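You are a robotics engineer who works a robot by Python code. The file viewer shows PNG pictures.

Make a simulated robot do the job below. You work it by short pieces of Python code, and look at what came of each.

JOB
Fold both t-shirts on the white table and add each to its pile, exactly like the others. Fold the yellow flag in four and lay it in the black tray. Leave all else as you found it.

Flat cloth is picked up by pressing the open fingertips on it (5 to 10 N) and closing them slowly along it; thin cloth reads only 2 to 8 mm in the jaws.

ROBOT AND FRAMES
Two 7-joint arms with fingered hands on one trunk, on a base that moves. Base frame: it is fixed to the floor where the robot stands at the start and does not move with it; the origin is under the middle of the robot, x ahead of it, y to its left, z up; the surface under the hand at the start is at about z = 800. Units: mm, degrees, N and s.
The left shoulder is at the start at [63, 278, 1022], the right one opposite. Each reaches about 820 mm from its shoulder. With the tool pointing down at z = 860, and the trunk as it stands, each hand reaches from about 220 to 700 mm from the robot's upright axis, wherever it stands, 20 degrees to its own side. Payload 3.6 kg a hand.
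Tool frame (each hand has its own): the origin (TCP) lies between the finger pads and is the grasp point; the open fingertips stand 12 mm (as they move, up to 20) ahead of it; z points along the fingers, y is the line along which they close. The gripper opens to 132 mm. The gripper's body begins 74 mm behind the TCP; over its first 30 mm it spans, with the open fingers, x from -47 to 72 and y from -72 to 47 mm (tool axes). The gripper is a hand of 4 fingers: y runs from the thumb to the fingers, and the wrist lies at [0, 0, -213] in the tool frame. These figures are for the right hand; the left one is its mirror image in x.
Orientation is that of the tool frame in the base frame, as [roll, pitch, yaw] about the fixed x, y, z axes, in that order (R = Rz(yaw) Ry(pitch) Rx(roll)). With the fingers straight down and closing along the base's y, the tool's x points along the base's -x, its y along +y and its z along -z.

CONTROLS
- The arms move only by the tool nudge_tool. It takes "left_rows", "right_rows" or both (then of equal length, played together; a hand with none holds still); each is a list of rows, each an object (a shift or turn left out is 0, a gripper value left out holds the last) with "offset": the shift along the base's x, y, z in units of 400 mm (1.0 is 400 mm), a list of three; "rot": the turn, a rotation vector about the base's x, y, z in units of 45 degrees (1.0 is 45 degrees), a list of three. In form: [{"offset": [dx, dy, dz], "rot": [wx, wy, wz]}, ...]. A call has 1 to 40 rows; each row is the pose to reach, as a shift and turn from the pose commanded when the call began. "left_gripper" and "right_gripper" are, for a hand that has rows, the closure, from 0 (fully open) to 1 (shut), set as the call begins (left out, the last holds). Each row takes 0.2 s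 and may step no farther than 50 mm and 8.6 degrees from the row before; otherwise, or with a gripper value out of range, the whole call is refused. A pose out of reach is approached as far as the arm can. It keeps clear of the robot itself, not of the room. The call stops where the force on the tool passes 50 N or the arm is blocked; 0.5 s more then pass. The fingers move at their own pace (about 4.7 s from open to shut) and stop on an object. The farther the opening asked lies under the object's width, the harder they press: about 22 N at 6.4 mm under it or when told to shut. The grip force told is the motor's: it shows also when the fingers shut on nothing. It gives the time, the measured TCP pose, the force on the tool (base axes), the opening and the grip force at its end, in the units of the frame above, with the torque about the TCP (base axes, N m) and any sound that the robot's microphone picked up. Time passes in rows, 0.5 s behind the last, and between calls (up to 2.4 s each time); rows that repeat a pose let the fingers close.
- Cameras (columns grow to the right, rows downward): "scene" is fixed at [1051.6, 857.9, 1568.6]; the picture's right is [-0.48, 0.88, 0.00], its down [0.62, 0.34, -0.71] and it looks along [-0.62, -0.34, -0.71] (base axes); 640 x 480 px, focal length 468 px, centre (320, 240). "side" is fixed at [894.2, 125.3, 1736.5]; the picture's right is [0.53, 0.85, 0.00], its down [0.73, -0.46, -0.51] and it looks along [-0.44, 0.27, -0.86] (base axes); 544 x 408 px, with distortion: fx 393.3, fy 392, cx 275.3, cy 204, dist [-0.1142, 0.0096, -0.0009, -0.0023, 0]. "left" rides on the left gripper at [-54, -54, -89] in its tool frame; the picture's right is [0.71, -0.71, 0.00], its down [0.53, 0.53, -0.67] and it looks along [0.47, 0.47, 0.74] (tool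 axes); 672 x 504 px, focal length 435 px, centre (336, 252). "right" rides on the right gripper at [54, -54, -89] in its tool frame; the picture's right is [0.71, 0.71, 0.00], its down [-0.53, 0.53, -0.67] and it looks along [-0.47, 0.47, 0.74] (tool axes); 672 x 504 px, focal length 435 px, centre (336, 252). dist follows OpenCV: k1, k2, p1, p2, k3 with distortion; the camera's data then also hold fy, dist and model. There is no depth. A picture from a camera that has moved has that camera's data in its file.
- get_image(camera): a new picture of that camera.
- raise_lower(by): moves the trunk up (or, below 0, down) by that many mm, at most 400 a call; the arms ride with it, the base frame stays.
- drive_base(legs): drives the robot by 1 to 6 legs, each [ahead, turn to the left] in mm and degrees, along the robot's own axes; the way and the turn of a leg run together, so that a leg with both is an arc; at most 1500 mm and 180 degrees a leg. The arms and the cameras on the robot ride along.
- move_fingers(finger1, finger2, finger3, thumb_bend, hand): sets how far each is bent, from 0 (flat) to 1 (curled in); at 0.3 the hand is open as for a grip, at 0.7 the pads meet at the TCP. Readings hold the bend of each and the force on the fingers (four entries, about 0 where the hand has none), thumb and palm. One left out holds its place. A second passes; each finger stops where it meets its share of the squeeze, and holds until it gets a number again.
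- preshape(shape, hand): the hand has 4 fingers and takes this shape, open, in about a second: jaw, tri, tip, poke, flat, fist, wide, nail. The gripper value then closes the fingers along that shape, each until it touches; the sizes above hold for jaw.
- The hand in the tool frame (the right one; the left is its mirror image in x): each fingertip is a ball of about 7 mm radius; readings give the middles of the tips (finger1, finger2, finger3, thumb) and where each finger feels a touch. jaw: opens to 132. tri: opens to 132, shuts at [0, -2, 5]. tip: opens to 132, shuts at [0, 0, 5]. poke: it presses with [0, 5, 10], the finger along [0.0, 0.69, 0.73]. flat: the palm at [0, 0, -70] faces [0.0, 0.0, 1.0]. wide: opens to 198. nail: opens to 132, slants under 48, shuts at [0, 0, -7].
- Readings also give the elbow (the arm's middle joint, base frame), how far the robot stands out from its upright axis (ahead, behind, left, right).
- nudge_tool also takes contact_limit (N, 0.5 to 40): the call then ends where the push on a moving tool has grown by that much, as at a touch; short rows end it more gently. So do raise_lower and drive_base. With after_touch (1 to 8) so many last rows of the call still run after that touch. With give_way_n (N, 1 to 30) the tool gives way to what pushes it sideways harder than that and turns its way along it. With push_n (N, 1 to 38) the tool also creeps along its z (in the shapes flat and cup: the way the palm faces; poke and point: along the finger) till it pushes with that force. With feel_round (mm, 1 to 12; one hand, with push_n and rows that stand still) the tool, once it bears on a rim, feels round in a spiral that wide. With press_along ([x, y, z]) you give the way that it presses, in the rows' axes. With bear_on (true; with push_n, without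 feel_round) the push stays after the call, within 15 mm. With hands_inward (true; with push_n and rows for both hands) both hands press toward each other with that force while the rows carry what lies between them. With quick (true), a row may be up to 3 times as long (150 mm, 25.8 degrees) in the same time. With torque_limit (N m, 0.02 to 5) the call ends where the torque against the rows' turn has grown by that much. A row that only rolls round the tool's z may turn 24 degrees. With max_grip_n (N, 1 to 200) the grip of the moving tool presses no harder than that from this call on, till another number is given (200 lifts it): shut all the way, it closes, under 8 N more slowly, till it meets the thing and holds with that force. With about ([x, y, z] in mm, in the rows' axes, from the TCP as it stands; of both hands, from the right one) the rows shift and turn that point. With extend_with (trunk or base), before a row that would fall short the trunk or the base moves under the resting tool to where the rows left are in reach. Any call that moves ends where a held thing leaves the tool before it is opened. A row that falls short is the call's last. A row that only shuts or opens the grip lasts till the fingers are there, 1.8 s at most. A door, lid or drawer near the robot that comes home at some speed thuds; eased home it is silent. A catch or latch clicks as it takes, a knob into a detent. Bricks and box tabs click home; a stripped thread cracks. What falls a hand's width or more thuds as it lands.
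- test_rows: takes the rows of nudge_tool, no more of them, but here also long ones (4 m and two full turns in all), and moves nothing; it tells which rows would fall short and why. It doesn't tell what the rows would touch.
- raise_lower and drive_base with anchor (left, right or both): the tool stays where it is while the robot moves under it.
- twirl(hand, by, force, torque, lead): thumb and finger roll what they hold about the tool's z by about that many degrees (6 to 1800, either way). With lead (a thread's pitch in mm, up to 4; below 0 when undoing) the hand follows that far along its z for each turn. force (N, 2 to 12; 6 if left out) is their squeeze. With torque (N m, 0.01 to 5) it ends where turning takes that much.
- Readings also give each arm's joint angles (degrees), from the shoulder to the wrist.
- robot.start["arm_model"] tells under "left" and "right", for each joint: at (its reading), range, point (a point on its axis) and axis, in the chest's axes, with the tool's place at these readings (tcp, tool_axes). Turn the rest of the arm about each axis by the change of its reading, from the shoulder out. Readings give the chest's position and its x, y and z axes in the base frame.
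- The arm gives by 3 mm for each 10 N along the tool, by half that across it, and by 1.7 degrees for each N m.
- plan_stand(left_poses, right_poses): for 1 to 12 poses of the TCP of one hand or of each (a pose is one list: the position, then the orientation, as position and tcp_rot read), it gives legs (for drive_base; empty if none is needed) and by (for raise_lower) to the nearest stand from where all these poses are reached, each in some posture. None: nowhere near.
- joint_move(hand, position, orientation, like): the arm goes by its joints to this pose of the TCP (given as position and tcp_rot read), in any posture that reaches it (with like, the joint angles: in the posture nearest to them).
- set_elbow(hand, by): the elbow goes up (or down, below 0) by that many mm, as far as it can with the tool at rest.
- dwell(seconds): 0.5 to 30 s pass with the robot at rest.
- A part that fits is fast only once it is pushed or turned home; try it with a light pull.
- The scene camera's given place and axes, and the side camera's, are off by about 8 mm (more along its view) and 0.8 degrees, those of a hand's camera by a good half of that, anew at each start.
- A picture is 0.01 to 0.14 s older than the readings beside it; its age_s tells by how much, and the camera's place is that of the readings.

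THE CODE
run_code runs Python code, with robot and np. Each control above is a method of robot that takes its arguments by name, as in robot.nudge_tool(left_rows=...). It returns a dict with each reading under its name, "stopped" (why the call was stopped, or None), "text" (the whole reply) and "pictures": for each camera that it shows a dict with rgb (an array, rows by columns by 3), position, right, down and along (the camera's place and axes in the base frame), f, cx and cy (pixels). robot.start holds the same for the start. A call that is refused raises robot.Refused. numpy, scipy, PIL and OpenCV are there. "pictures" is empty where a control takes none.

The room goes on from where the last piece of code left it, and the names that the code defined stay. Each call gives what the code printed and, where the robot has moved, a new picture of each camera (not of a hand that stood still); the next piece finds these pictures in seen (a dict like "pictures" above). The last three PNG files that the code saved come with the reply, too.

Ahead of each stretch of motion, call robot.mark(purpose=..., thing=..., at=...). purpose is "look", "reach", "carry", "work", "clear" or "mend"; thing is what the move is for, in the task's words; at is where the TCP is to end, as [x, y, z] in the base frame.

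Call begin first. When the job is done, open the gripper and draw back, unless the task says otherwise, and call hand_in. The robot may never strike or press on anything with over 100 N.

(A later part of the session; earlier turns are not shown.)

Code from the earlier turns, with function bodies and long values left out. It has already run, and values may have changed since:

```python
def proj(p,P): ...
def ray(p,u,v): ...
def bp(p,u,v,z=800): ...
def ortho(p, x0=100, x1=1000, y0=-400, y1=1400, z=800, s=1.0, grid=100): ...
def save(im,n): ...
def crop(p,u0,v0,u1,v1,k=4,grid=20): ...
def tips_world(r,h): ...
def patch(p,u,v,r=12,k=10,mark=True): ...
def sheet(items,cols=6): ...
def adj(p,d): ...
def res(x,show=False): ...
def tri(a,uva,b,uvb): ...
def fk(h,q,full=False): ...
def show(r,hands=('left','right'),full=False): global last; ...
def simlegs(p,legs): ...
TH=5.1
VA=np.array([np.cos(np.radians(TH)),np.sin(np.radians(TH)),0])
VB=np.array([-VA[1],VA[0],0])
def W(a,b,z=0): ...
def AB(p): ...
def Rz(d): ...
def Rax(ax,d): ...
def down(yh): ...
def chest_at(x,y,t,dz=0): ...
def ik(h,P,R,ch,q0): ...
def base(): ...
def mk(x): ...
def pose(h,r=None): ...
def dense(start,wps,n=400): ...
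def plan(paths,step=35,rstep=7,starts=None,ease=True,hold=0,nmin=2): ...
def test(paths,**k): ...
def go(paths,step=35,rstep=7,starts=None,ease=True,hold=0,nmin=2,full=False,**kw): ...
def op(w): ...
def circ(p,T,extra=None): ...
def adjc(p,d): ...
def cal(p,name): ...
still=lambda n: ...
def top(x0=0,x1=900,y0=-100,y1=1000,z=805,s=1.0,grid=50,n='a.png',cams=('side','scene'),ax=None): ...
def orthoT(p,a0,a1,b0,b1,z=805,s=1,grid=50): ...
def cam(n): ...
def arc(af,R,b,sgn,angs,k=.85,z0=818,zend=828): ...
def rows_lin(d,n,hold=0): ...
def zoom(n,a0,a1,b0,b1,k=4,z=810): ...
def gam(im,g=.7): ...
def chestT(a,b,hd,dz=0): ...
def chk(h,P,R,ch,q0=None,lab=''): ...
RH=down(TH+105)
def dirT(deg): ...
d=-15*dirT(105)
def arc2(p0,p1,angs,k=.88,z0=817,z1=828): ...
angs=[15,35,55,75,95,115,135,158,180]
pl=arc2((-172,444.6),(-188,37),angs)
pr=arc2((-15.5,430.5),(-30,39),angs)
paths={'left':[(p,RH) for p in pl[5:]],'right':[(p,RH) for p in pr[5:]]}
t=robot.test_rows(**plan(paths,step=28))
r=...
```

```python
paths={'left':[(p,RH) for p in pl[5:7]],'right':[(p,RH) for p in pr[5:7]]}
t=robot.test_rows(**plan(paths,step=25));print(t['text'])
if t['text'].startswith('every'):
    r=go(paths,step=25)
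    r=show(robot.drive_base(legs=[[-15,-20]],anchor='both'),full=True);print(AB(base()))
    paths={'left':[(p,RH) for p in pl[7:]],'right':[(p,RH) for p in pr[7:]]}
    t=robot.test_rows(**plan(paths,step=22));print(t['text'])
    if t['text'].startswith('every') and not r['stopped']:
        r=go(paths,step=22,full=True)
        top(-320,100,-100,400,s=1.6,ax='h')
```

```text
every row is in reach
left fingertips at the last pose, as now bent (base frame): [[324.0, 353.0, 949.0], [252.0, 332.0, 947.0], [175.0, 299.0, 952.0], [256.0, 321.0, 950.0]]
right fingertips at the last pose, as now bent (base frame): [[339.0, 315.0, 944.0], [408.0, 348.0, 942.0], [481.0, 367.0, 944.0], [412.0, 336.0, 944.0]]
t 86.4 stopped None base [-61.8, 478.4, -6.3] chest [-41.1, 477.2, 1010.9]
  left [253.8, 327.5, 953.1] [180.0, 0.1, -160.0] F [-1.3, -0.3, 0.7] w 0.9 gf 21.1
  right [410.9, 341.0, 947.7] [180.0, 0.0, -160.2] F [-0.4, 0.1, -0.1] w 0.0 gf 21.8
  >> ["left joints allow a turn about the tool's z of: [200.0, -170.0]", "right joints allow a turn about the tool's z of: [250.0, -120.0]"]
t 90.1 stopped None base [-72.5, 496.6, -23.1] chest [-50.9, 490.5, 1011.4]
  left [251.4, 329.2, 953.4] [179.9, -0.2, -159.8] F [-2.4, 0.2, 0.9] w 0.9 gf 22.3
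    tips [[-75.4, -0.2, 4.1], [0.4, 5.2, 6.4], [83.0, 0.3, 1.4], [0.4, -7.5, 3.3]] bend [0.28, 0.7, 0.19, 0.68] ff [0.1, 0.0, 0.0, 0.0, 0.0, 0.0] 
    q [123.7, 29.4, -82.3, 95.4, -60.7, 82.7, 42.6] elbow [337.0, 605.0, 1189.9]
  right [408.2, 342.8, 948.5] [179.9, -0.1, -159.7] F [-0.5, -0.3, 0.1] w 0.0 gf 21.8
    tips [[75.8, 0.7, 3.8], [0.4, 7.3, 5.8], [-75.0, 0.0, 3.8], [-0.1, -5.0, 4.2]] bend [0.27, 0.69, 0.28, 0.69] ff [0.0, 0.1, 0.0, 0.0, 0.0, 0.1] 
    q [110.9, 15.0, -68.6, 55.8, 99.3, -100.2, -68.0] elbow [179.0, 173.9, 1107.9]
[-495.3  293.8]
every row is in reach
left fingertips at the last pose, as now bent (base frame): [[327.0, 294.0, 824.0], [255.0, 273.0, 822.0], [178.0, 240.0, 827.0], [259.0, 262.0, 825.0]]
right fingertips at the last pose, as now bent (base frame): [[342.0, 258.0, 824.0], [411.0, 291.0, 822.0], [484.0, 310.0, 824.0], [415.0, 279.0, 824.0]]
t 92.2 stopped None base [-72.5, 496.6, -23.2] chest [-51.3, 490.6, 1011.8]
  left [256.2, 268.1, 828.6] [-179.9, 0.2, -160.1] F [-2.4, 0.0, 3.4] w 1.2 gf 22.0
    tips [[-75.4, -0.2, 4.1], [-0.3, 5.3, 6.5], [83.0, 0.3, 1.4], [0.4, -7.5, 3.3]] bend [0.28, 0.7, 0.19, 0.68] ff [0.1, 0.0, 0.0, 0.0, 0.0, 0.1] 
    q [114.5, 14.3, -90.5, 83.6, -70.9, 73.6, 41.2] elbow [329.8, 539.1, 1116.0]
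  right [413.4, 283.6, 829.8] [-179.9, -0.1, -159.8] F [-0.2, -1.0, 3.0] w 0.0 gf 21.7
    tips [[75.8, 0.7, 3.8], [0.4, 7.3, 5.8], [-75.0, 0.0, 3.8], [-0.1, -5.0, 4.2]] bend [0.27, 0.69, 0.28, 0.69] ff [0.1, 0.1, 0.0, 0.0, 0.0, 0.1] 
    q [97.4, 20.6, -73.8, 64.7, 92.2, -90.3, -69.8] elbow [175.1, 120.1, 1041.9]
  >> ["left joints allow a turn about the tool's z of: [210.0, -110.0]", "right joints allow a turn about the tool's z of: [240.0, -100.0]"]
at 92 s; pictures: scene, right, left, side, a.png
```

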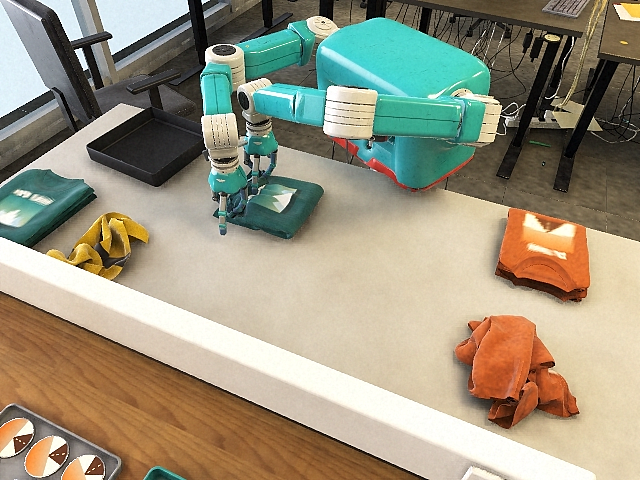

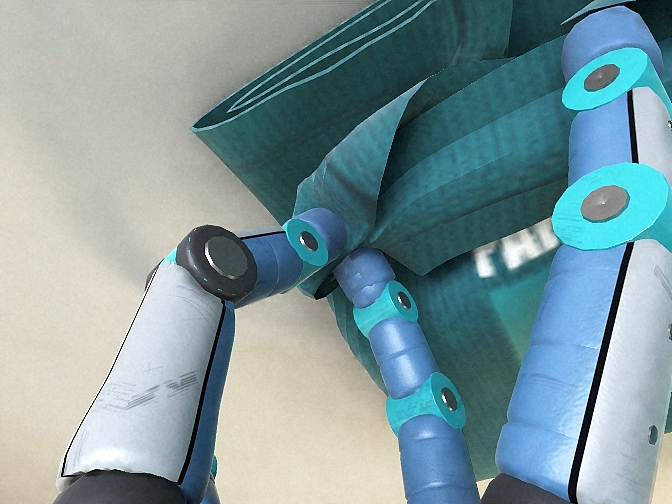

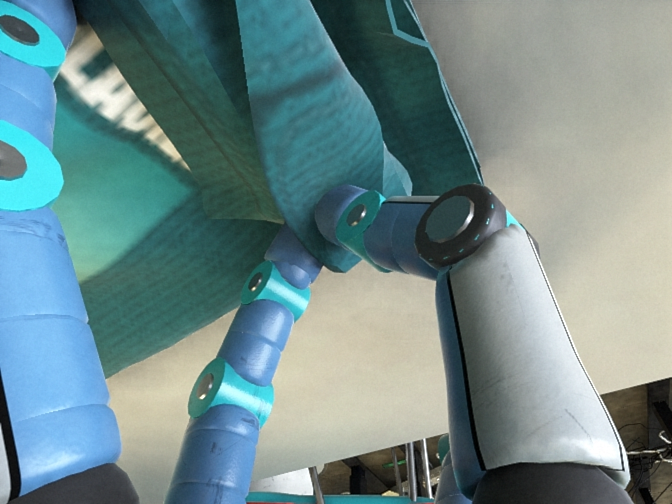

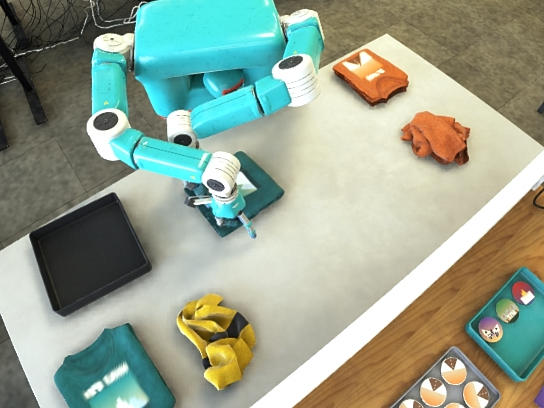

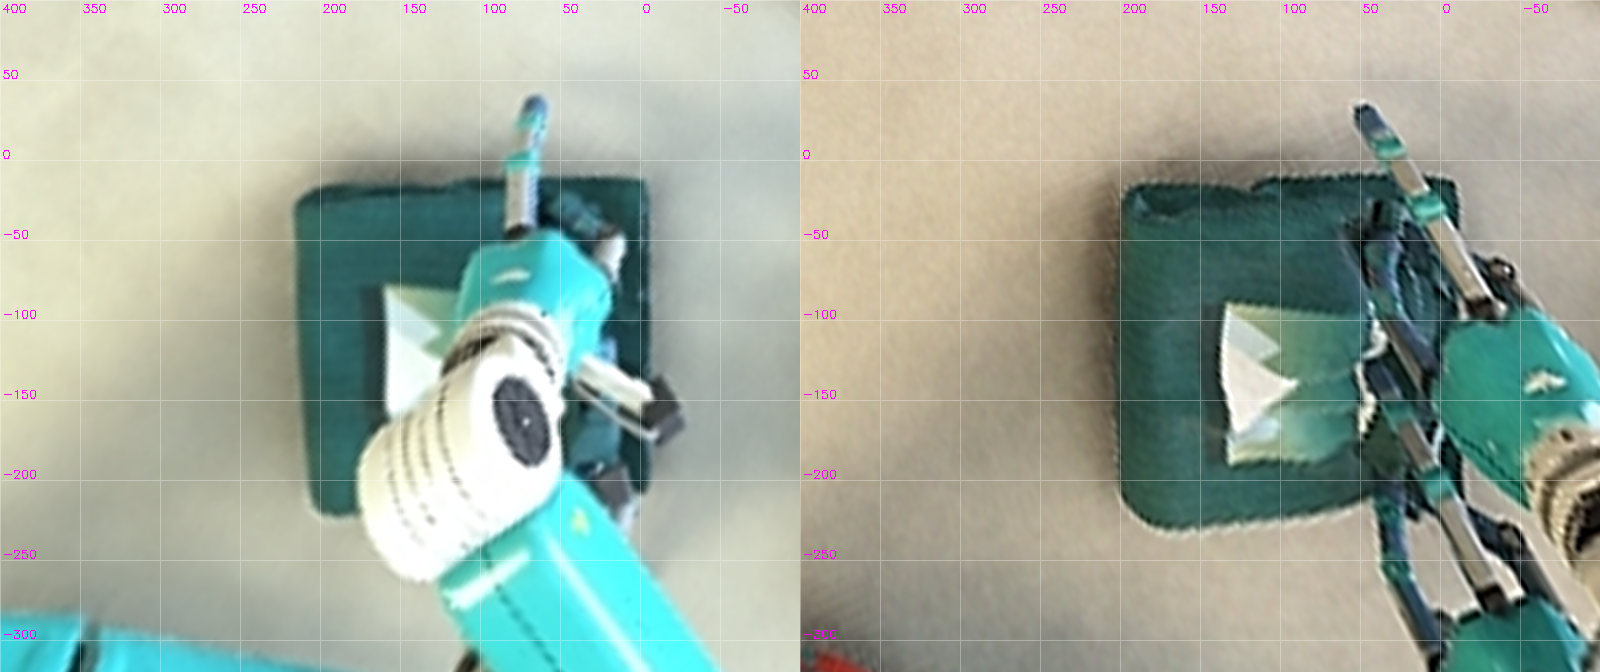

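```python
def hp(a,b,z,ta=0,tb=0,yh=105): return (W(a,b,z),Rax(VA,ta)@Rax(VB,tb)@down(TH+yh))
print('z axis with ta=30',hp(0,0,0,30)[1][:,2].round(2))
for T in(25,35,45):
    paths={'left':[hp(-186,80,915),hp(-182,150,975,0,-5),hp(-180,205,992,0,-8),hp(-183,150,960,T*.4,-3),hp(-186,95,900,T*.8),hp(-187,66,842,T)],
           'right':[hp(-28,82,912,0,-4),hp(-25,155,970,0,-14),hp(-23,212,986,0,-20),hp(-26,155,955,T*.4,-10),hp(-28,98,898,T*.8,-2),hp(-29,68,842,T)]}
    t=robot.test_rows(**plan(paths,step=30));print(T,t['text'])
```

```text
z axis with ta=30 [-0.04  0.5  -0.87]
25 left hand would fall short: row 16, 17 (row 16: the arm would meet the robot's body; short by 10.0 mm and 1.0 degrees; the last pose is in reach with the trunk moved by -150.0 mm; with extend_with the robot looks for a place from which the rows are in reach)
left fingertips at the last pose, as now bent (base frame): [[325.0, 323.0, 846.0], [253.0, 304.0, 837.0], [177.0, 271.0, 831.0], [257.0, 293.0, 836.0]]
right fingertips at the last pose, as now bent (base frame): [[340.0, 291.0, 828.0], [409.0, 322.0, 838.0], [482.0, 339.0, 845.0], [413.0, 311.0, 835.0]]
35 left hand would fall short: row 15, 16, 17 (row 15: the arm would meet the robot's body; short by 18.0 mm and 2.0 degrees; no clear posture reaches the last pose from here; it does with the tool turned by [-28.0, -9.0, -4.0] degrees about the base axes; with extend_with the robot looks for a place from which the rows are in reach)
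left fingertips at the last pose, as now bent (base frame): [[325.0, 322.0, 849.0], [253.0, 305.0, 838.0], [177.0, 273.0, 828.0], [257.0, 294.0, 835.0]]
right fingertips at the last pose, as now bent (base frame): [[340.0, 294.0, 826.0], [409.0, 322.0, 839.0], [483.0, 338.0, 848.0], [413.0, 312.0, 834.0]]
45 left hand would fall short: row 15, 16, 17, 18 (row 15: the arm would meet the robot's body; short by 29.0 mm and 6.0 degrees; no clear posture reaches the last pose from here; it does with the tool turned by [-28.0, -8.0, -6.0] degrees about the base axes; with extend_with the robot looks for a place from which the rows are in reach)
left fingertips at the last pose, as now bent (base frame): [[326.0, 321.0, 852.0], [253.0, 305.0, 840.0], [177.0, 275.0, 825.0], [257.0, 295.0, 834.0]]
right fingertips at the last pose, as now bent (base frame): [[340.0, 296.0, 823.0], [409.0, 322.0, 841.0], [483.0, 336.0, 851.0], [413.0, 313.0, 834.0]]
at 93 s; pictures: scene, side
```

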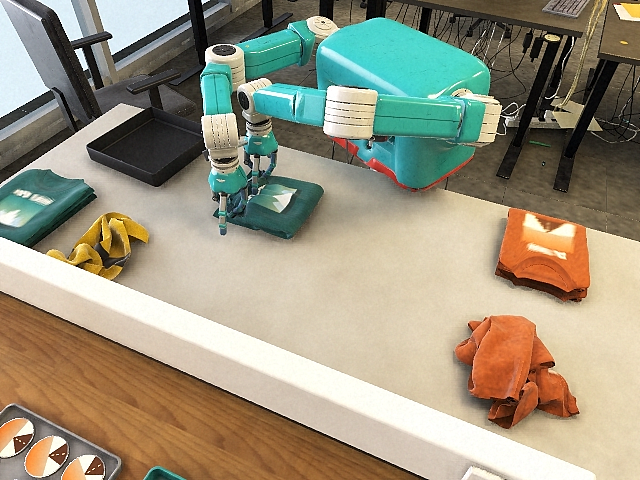

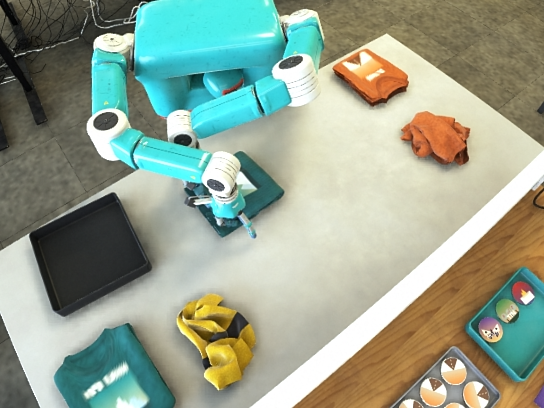

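```python
paths={'left':[hp(-186,80,915),hp(-182,150,975,0,-5),hp(-180,210,992,0,-8),hp(-183,155,958,5,-3),hp(-186,103,898,12),hp(-187,76,842,15)],
       'right':[hp(-28,82,912,0,-4),hp(-25,155,970,0,-14),hp(-23,216,986,0,-20),hp(-26,157,953,12,-10),hp(-28,102,896,26,-2),hp(-29,72,842,32)]}
t=robot.test_rows(**plan(paths,step=30));print(t['text'])
if t['text'].startswith('every'):
    robot.mark(purpose='mend',thing='green t-shirt',at=W(-187,76,842).round().tolist())
    r=go(paths,step=30,full=True)
    top(-320,100,-100,400,s=1.6,ax='h',z=815)
```

```text
every row is in reach
left fingertips at the last pose, as now bent (base frame): [[324.0, 334.0, 842.0], [252.0, 314.0, 836.0], [176.0, 279.0, 835.0], [256.0, 302.0, 837.0]]
right fingertips at the last pose, as now bent (base frame): [[340.0, 297.0, 826.0], [409.0, 326.0, 839.0], [482.0, 342.0, 847.0], [413.0, 316.0, 834.0]]
t 97.2 stopped None base [-72.5, 496.6, -23.1] chest [-50.9, 490.7, 1011.1]
  left [254.5, 307.8, 841.3] [165.4, 3.7, -160.2] F [-2.1, 0.1, 2.2] w 1.2 gf 21.4
    tips [[-75.4, -0.2, 4.1], [0.5, 5.9, 7.3], [83.0, 0.3, 1.4], [0.4, -7.5, 3.3]] bend [0.28, 0.7, 0.19, 0.68] ff [0.0, 0.0, 0.0, 0.0, 0.0, 0.1] 
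    q [116.2, 11.8, -91.7, 78.1, -61.8, 87.6, 37.2] elbow [319.0, 527.0, 1118.9]
  right [412.3, 317.8, 840.0] [148.8, 8.0, -162.0] F [-0.7, 0.5, 1.1] w 0.0 gf 22.0
    tips [[75.8, 0.7, 3.8], [-0.7, 8.1, 6.3], [-75.0, 0.0, 3.8], [-0.1, -5.0, 4.2]] bend [0.27, 0.69, 0.28, 0.69] ff [0.0, 0.0, 0.1, 0.0, 0.0, 0.0] 
    q [85.8, 23.7, -58.2, 62.5, 105.5, -84.0, -79.7] elbow [159.0, 86.0, 989.1]
  >> ["left joints allow a turn about the tool's z of: [210.0, -40.0]", "right joints allow a turn about the tool's z of: [260.0, -90.0]"]
at 97 s; pictures: scene, right, left, side, a.png
```

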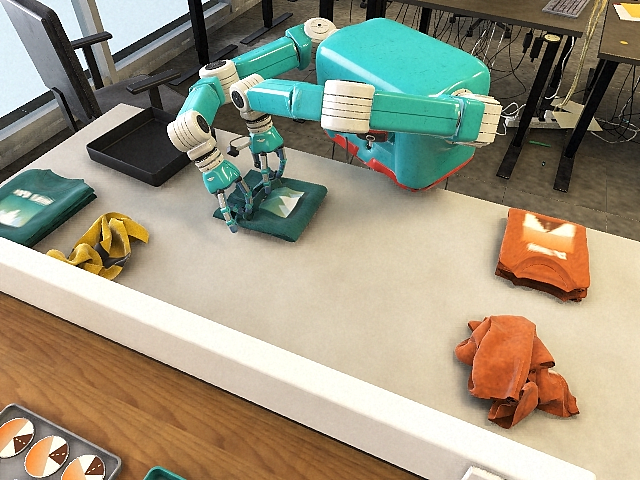

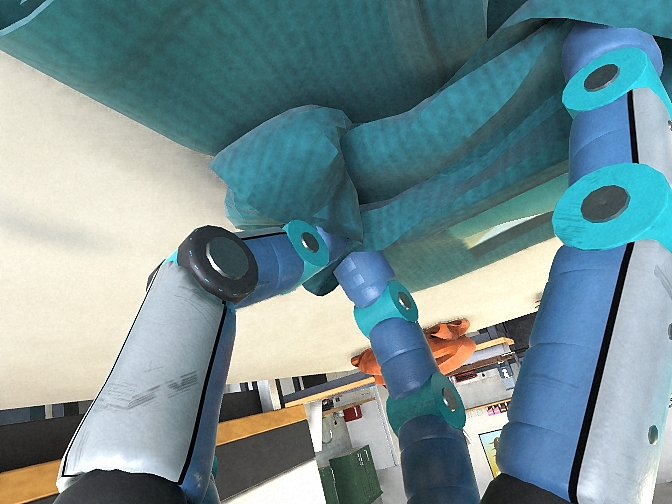

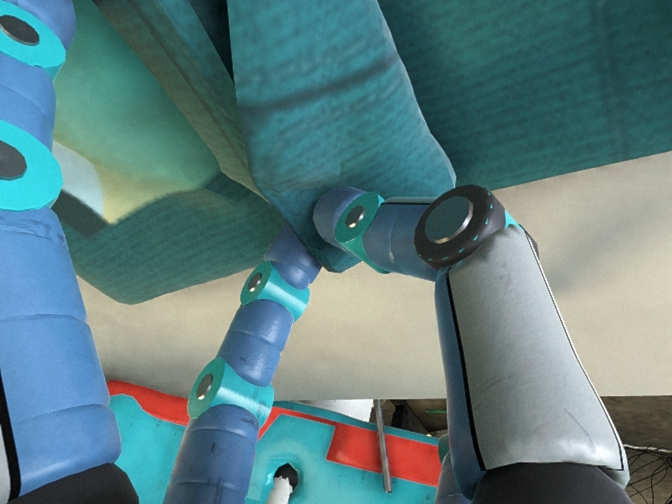

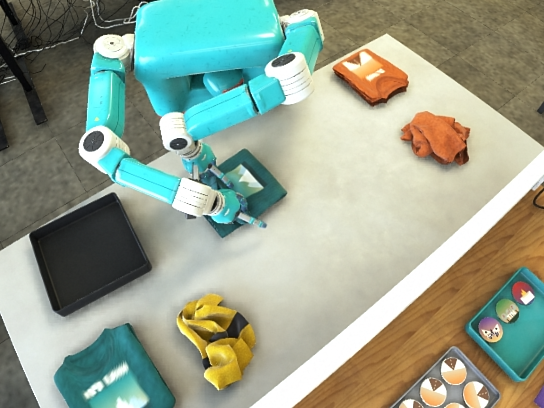

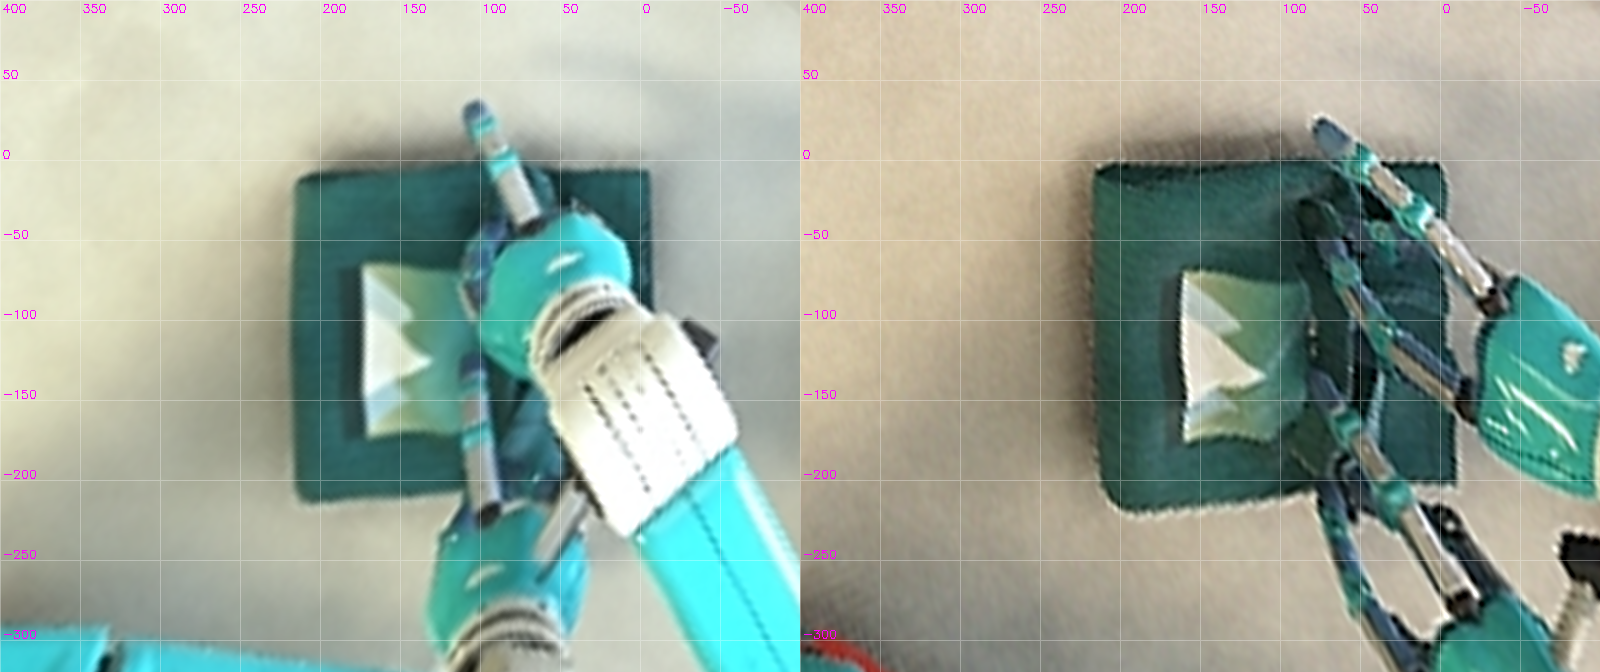

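```python
paths={'left':[hp(-185,115,915,8),hp(-182,175,975,0,-5),hp(-179,238,990,0,-8),hp(-182,182,952,6,-3),hp(-185,130,895,15),hp(-186,103,844,22)],
       'right':[hp(-27,115,912,18,-5),hp(-24,180,970,4,-18),hp(-22,242,984,0,-25),hp(-25,184,948,12,-12),hp(-27,128,893,26,-2),hp(-28,100,844,32)]}
t=robot.test_rows(**plan(paths,step=30));print(t['text'])
if t['text'].startswith('every'):
    robot.mark(purpose='mend',thing='green t-shirt',at=W(-186,103,844).round().tolist())
    r=go(paths,step=30,full=True)
    top(-320,100,-100,400,s=1.6,ax='h',z=820)
```

```text
right hand would fall short: row 8 (row 8: the arm would meet the robot's body; short by 8.0 mm and 1.0 degrees; another posture of the arm reaches the last pose; with extend_with the robot looks for a place from which the rows are in reach)
left fingertips at the last pose, as now bent (base frame): [[323.0, 359.0, 848.0], [250.0, 341.0, 840.0], [174.0, 307.0, 835.0], [254.0, 329.0, 839.0]]
right fingertips at the last pose, as now bent (base frame): [[338.0, 324.0, 830.0], [407.0, 354.0, 843.0], [480.0, 370.0, 851.0], [411.0, 343.0, 838.0]]
at 99 s; pictures: scene, side
```

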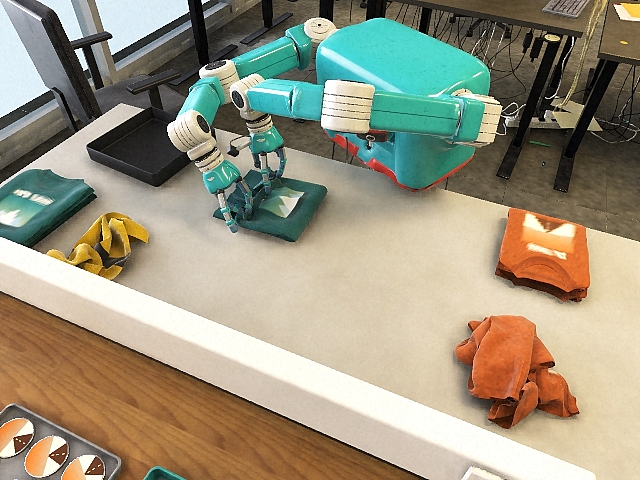

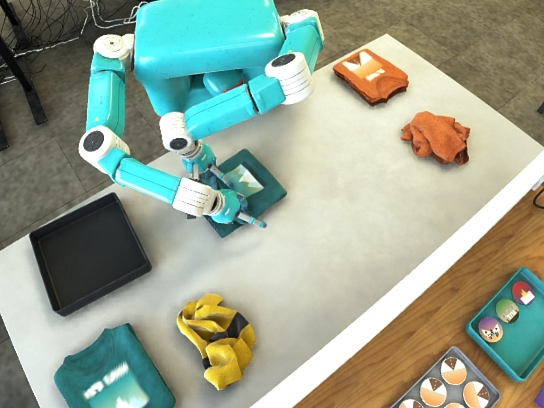

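```python
paths={'left':[hp(-185,115,915,12),hp(-182,175,972,8,-5),hp(-179,238,988,6,-10),hp(-182,182,952,10,-4),hp(-185,130,895,17),hp(-186,103,844,22)],
       'right':[hp(-27,115,912,24,-4),hp(-24,180,968,18,-11),hp(-22,242,983,15,-16),hp(-25,184,948,20,-9),hp(-27,128,893,28,-2),hp(-28,100,844,32)]}
t=robot.test_rows(**plan(paths,step=30));print(t['text'])
if t['text'].startswith('every'):
    robot.mark(purpose='mend',thing='green t-shirt',at=W(-186,103,844).round().tolist())
    r=go(paths,step=30,full=True)
    top(-320,100,-100,400,s=1.6,ax='h',z=820)
```

```text
every row is in reach
left fingertips at the last pose, as now bent (base frame): [[323.0, 359.0, 848.0], [250.0, 341.0, 840.0], [174.0, 307.0, 835.0], [254.0, 329.0, 839.0]]
right fingertips at the last pose, as now bent (base frame): [[338.0, 324.0, 830.0], [407.0, 354.0, 843.0], [480.0, 370.0, 851.0], [411.0, 343.0, 838.0]]
t 103.0 stopped None base [-72.5, 496.6, -23.1] chest [-51.1, 490.6, 1010.7]
  left [252.0, 333.7, 844.1] [158.8, 5.5, -160.8] F [-1.9, 0.1, 1.9] w 1.2 gf 22.0
    tips [[-75.4, -0.2, 4.1], [0.5, 5.9, 7.3], [83.0, 0.3, 1.4], [0.4, -7.5, 3.3]] bend [0.28, 0.7, 0.19, 0.68] ff [0.0, 0.0, 0.1, 0.0, 0.0, 0.1] 
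    q [116.0, 12.0, -92.2, 79.0, -59.4, 93.1, 37.5] elbow [319.9, 528.0, 1117.0]
  right [409.6, 344.9, 844.0] [148.9, 7.7, -162.4] F [-0.4, -0.1, 0.4] w 0.0 gf 22.2
    tips [[75.8, 0.7, 3.8], [-0.7, 8.1, 6.3], [-75.0, 0.0, 3.8], [-0.1, -5.0, 4.2]] bend [0.27, 0.69, 0.28, 0.71] ff [0.1, 0.0, 0.0, 0.1, 0.1, 0.1] 
    q [86.6, 21.4, -58.2, 63.7, 104.5, -83.0, -75.8] elbow [165.1, 99.0, 990.1]
  >> ["left joints allow a turn about the tool's z of: [210.0, -40.0]", "right joints allow a turn about the tool's z of: [270.0, -90.0]"]
at 103 s; pictures: scene, right, left, side, a.png
```

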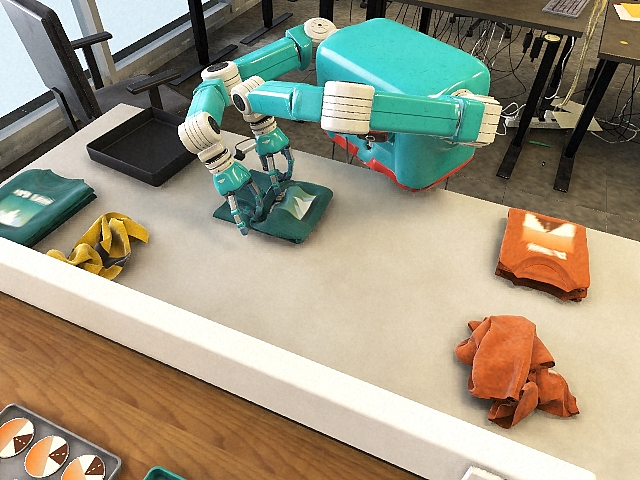

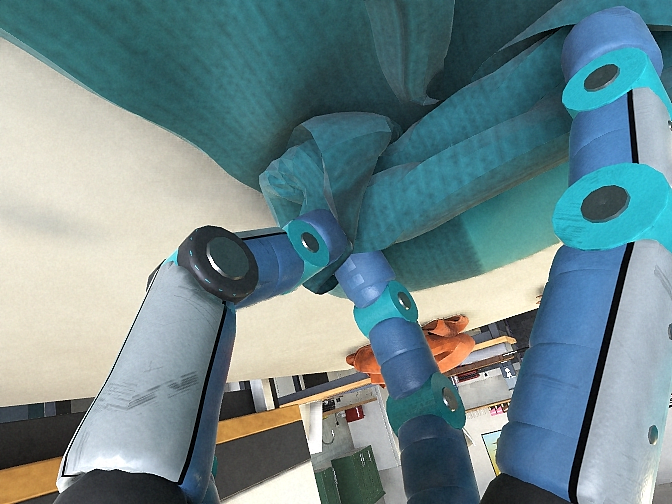

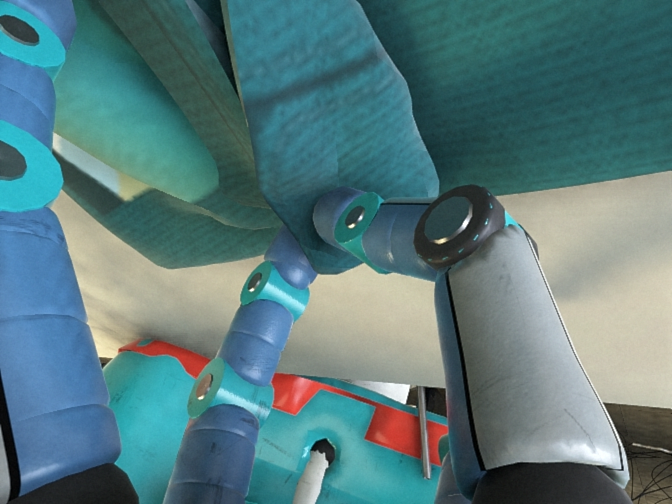

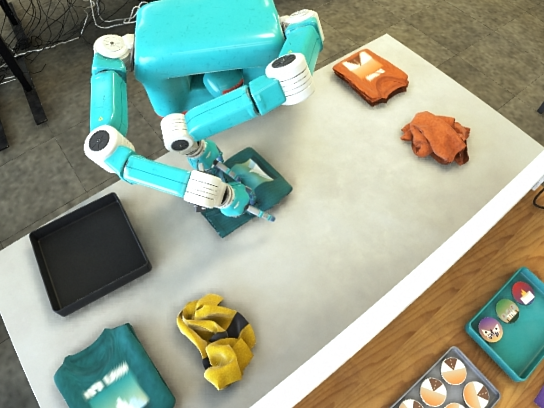

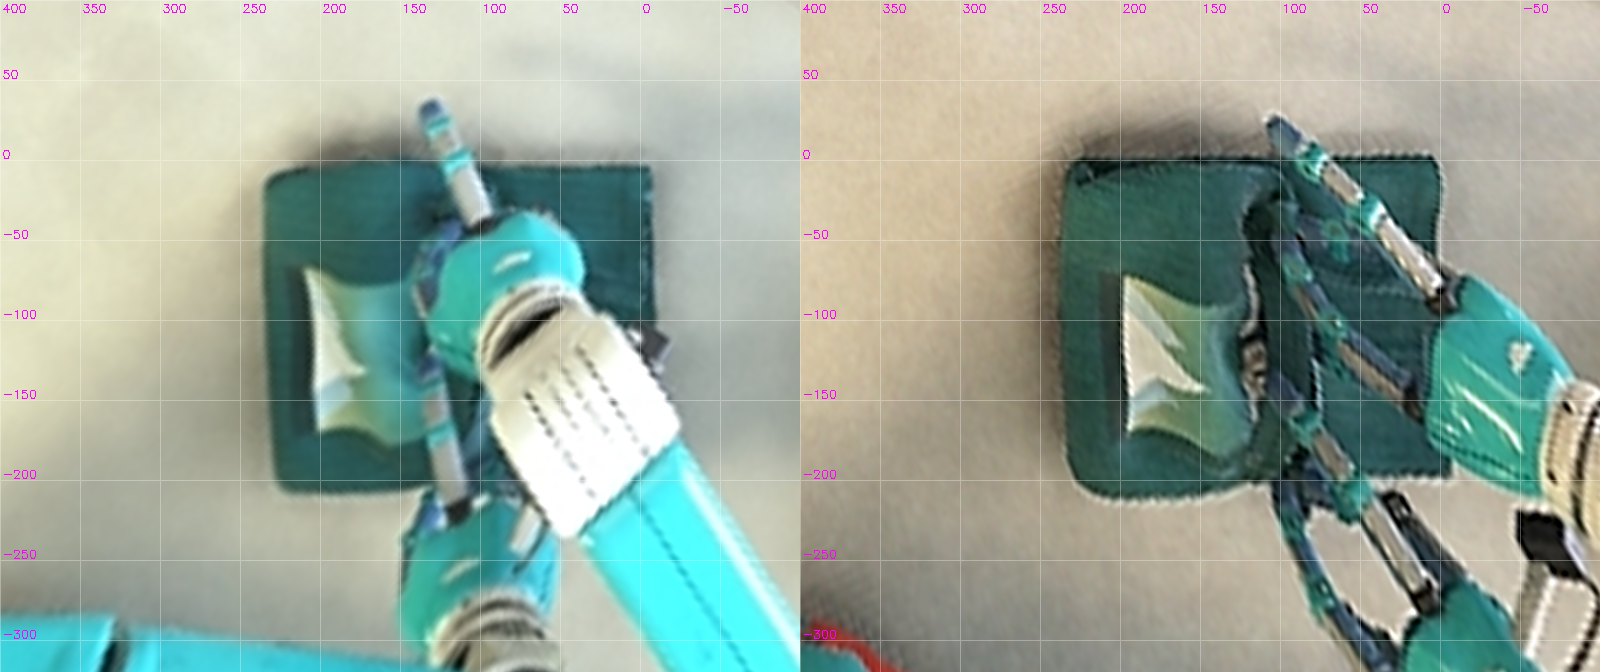

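```python
robot.mark(purpose='work',thing='green t-shirt',at=W(-187,45,848).round().tolist())
r=go({'left':[hp(-187,85,843,19)],'right':[hp(-27,82,842,32)]},step=8)
r=go({'left':[hp(-187,62,843,10),hp(-188,35,846,0),hp(-190,10,856,-5)],'right':[hp(-27,60,842,30),hp(-27,33,845,20),hp(-26,8,856,8)]},step=8,ease=False,left_gripper=op(54),right_gripper=op(54),full=True)
top(-320,100,-100,400,s=1.6,ax='h',z=820)
```

```text
t 104.2 stopped None base [-72.5, 496.6, -23.1] chest [-51.1, 490.6, 1010.6]
  left [253.8, 315.7, 842.8] [161.5, 4.9, -160.8] F [-1.8, -0.1, 1.9] w 1.2 gf 21.5
  right [412.5, 327.6, 842.0] [148.8, 8.0, -162.1] F [-0.5, 0.0, -0.1] w 0.0 gf 22.0
  >> ["left joints allow a turn about the tool's z of: [210.0, -20.0]", "right joints allow a turn about the tool's z of: [260.0, -90.0]"]
t 106.6 stopped None base [-72.5, 496.6, -23.1] chest [-51.2, 490.5, 1012.2]
  left [256.3, 241.4, 856.6] [-175.3, -1.2, -159.9] F [-2.7, 0.1, 0.8] w 54.3 gf 0.1
    tips [[-92.2, 0.6, -6.2], [0.2, 33.2, 5.4], [92.3, 0.5, -5.5], [0.1, -34.0, 4.7]] bend [0.09, 0.54, 0.08, 0.54] ff [0.0, 0.0, 0.0, 0.0, 0.1, 0.1] 
    q [116.8, 13.8, -88.7, 80.6, -70.4, 71.8, 40.4] elbow [323.1, 535.0, 1128.1]
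  right [421.2, 252.9, 855.9] [172.1, 2.0, -160.1] F [0.1, -0.1, -0.2] w 54.0 gf 0.1
    tips [[96.9, 0.0, -9.8], [0.0, 33.7, 5.0], [-95.6, 0.4, -9.4], [0.7, -34.3, 5.0]] bend [0.06, 0.54, 0.04, 0.54] ff [0.1, 0.0, 0.0, 0.1, 0.1, 0.1] 
    q [95.0, 25.0, -66.7, 61.3, 95.3, -92.2, -77.2] elbow [164.9, 95.1, 1040.1]
  >> ["left joints allow a turn about the tool's z of: [210.0, -100.0]", "right joints allow a turn about the tool's z of: [250.0, -90.0]"]
at 107 s; pictures: scene, right, left, side, a.png
```

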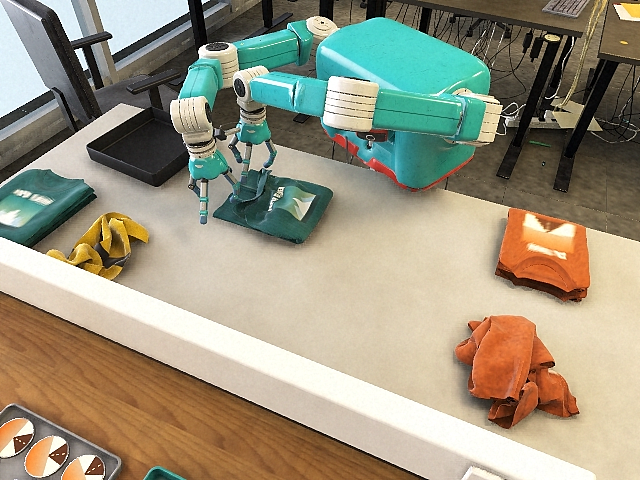

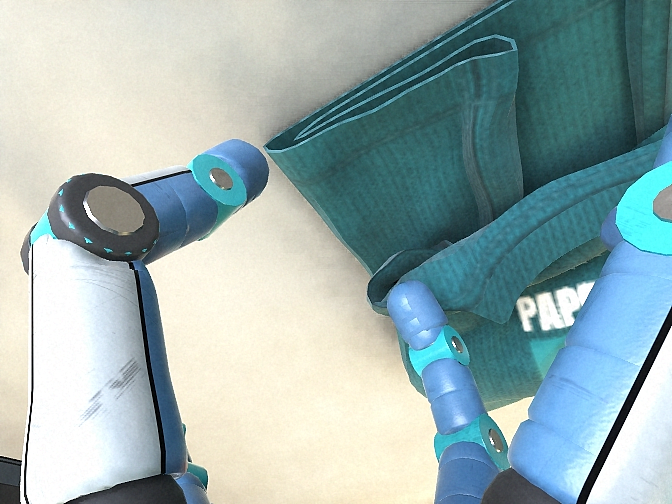

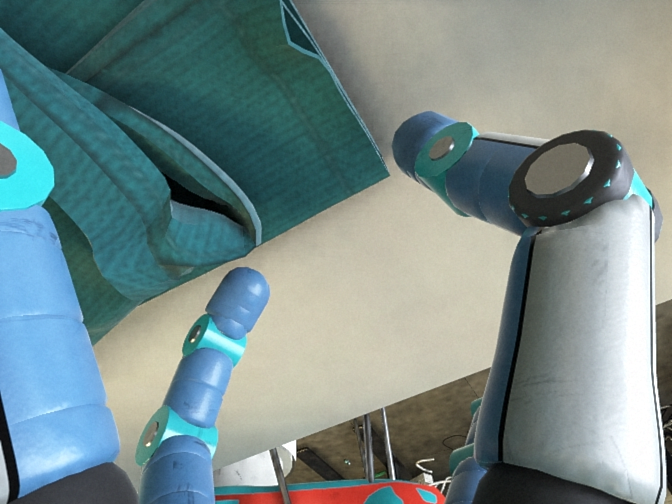

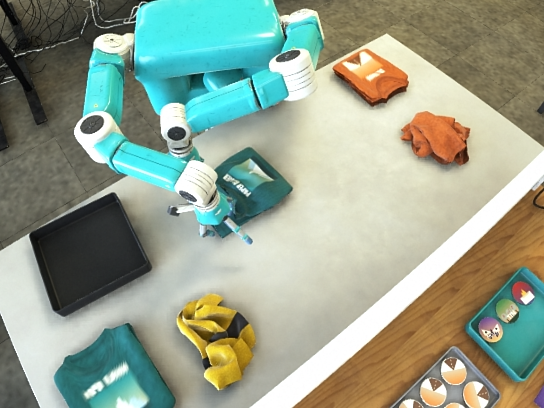

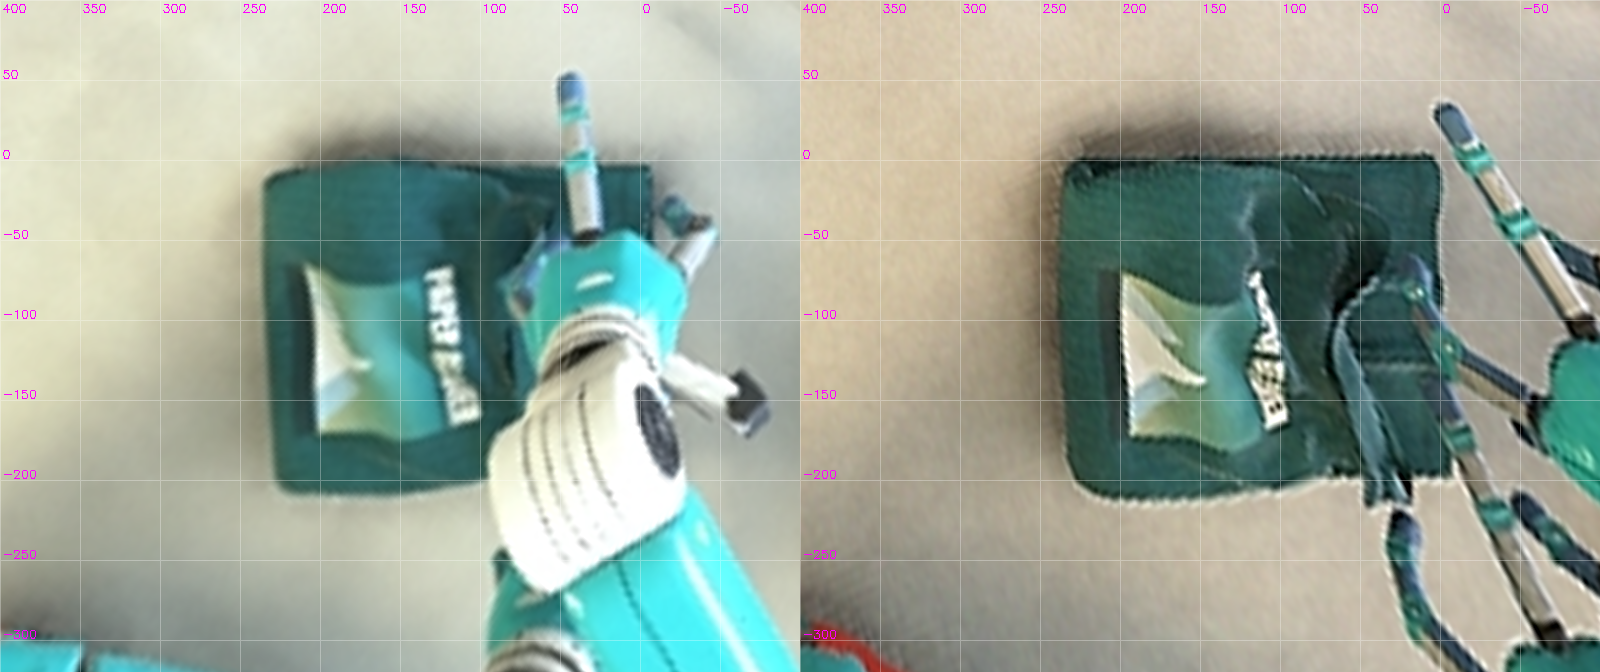

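```python
save(gam(zoom('scene',-230,20,-30,260,8)),'a.png')
save(np.hstack([gam(cam('left')['rgb']),gam(cam('right')['rgb'])]),'b.png')
save(np.hstack([gam(orthoT(cam(h),-230,20,-30,170,z=830,s=3,grid=20)) for h in('left','right')]),'c.png')
```

```text
at 107 s; pictures: a.png, b.png, c.png
```

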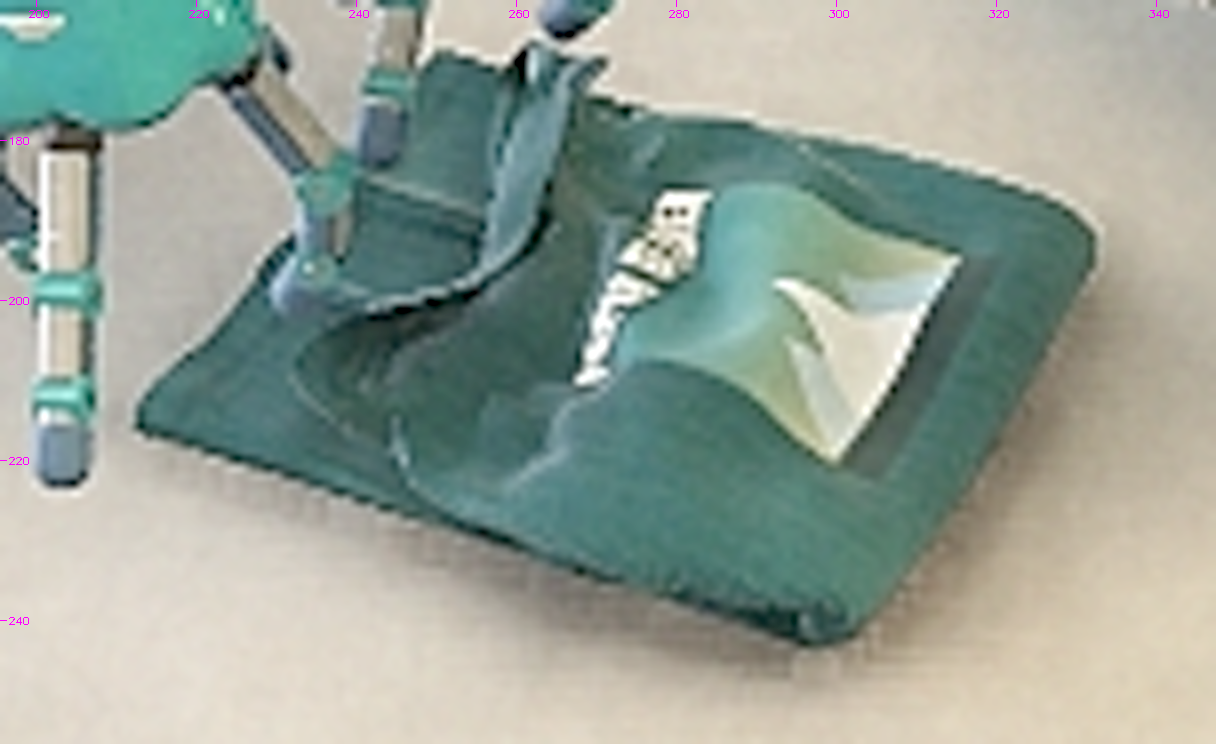

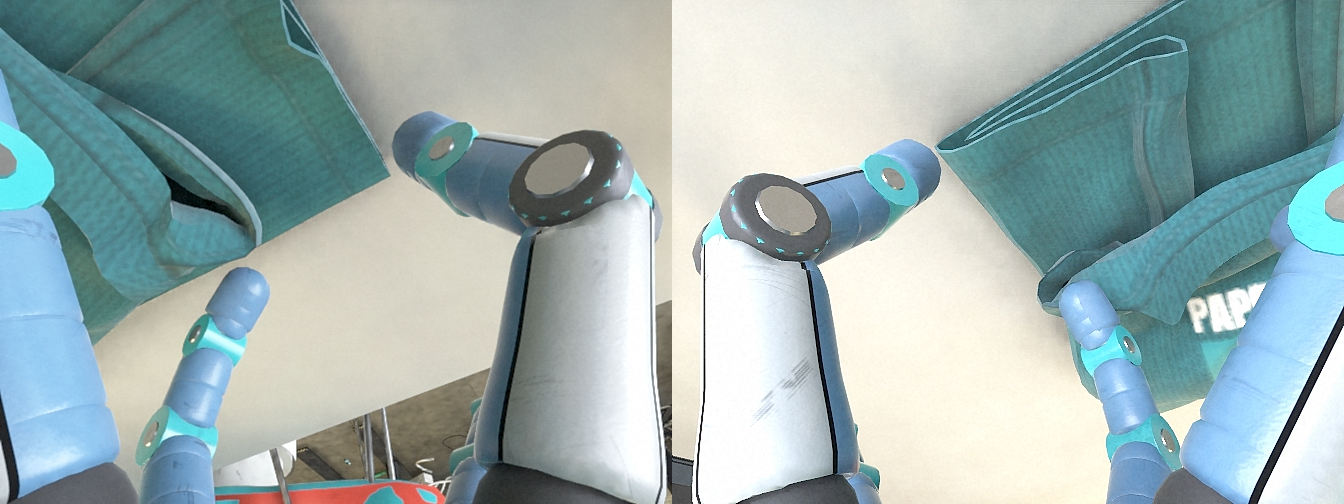

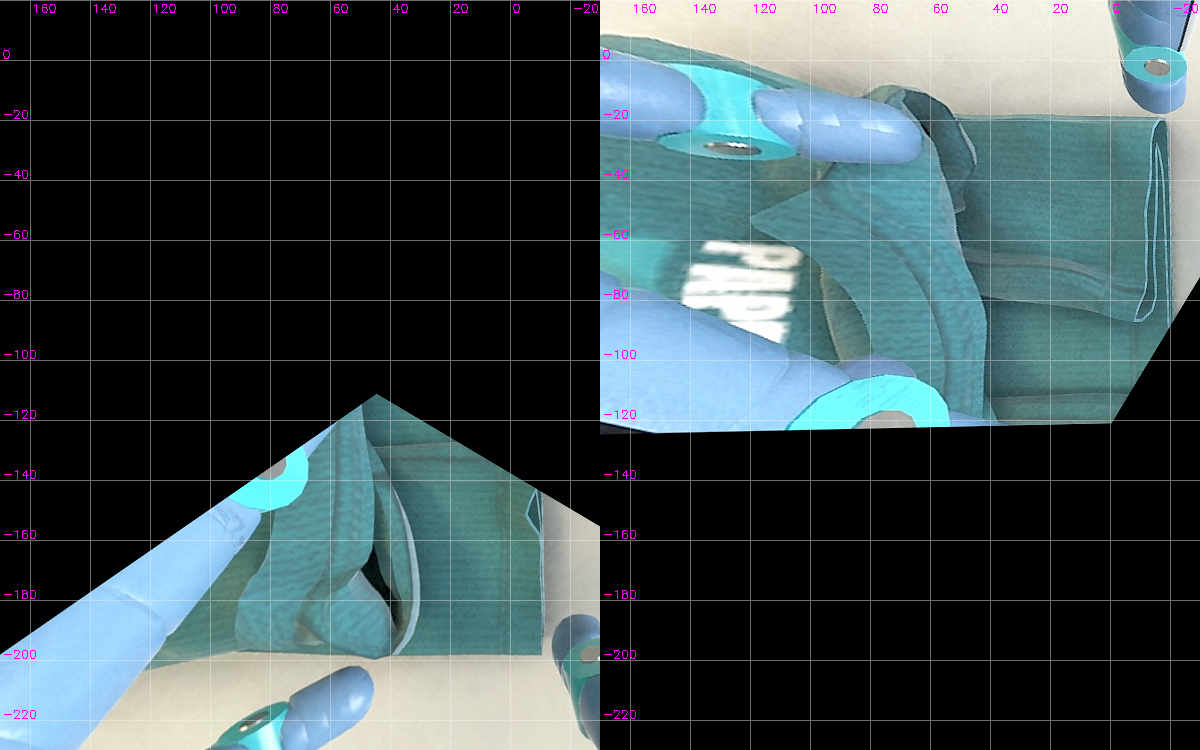

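```python
def triT(n1,uv1,n2,uv2):
    p,e=tri(cam(n1),uv1,cam(n2),uv2);return np.r_[AB(p),p[2]],e
def epi(n1,uv,n2,zs=range(805,890,10)):
    p=cam(n1);q=cam(n2);return [(z,AB(bp(p,*uv,z)).tolist(),proj(q,bp(p,*uv,z)).round(1).tolist()) for z in zs]
for l in epi('right',(504,326),'scene'):print(l)
print()
for l in epi('left',(137,302),'scene'):print(l)
print()
for l in epi('left',(257,246),'scene'):print(l)
print()
for l in epi('right',(370,295),'scene'):print(l)
print('hump',triT('scene',(268,210),'side',(237,194)),triT('scene',(283,187),'side',(226,175)))
save(gam(zoom('side',-230,20,-30,260,9)),'a.png')
```

```text
(805, [-50.5, 169.8], [285.3, 226.8])
(815, [-51.8, 150.8], [278.2, 221.1])
(825, [-53.1, 131.8], [271.0, 215.4])
(835, [-54.4, 112.8], [263.9, 209.6])
(845, [-55.6, 93.8], [256.7, 203.8])
(855, [-56.9, 74.7], [249.5, 198.0])
(865, [-58.2, 55.7], [242.4, 192.2])
(875, [-59.5, 36.7], [235.2, 186.4])
(885, [-60.8, 17.7], [227.9, 180.6])

(805, [-210.2, 114.8], [294.0, 182.6])
(815, [-204.4, 105.0], [289.5, 179.8])
(825, [-198.6, 95.2], [285.0, 177.0])
(835, [-192.8, 85.5], [280.4, 174.2])
(845, [-187.0, 75.7], [275.8, 171.3])
(855, [-181.2, 66.0], [271.1, 168.4])
(865, [-175.4, 56.2], [266.4, 165.4])
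(875, [-169.5, 46.4], [261.5, 162.4])
(885, [-163.7, 36.7], [256.6, 159.3])

(805, [-213.6, 52.3], [273.4, 175.7])
(815, [-207.5, 47.0], [270.3, 173.4])
(825, [-201.5, 41.7], [267.2, 171.1])
(835, [-195.4, 36.4], [264.0, 168.8])
(845, [-189.4, 31.1], [260.8, 166.3])
(855, [-183.3, 25.8], [257.6, 163.9])
(865, [-177.3, 20.5], [254.3, 161.4])
(875, [-171.2, 15.2], [250.9, 158.9])
(885, [-165.2, 9.9], [247.5, 156.3])

(805, [0.5, 96.1], [247.2, 231.4])
(815, [-4.7, 82.9], [242.9, 225.2])
(825, [-10.0, 69.6], [238.7, 219.1])
(835, [-15.3, 56.3], [234.5, 212.9])
(845, [-20.5, 43.1], [230.3, 206.8])
(855, [-25.8, 29.8], [226.1, 200.6])
(865, [-31.1, 16.5], [221.8, 194.5])
(875, [-36.3, 3.3], [217.6, 188.3])
(885, [-41.6, -10.0], [213.4, 182.1])
hump (array([-94.7, 103.5, 803. ]), np.float64(9.7)) (array([-157.2,  110.6,  827.4]), np.float64(0.3))
at 107 s; pictures: a.png
```

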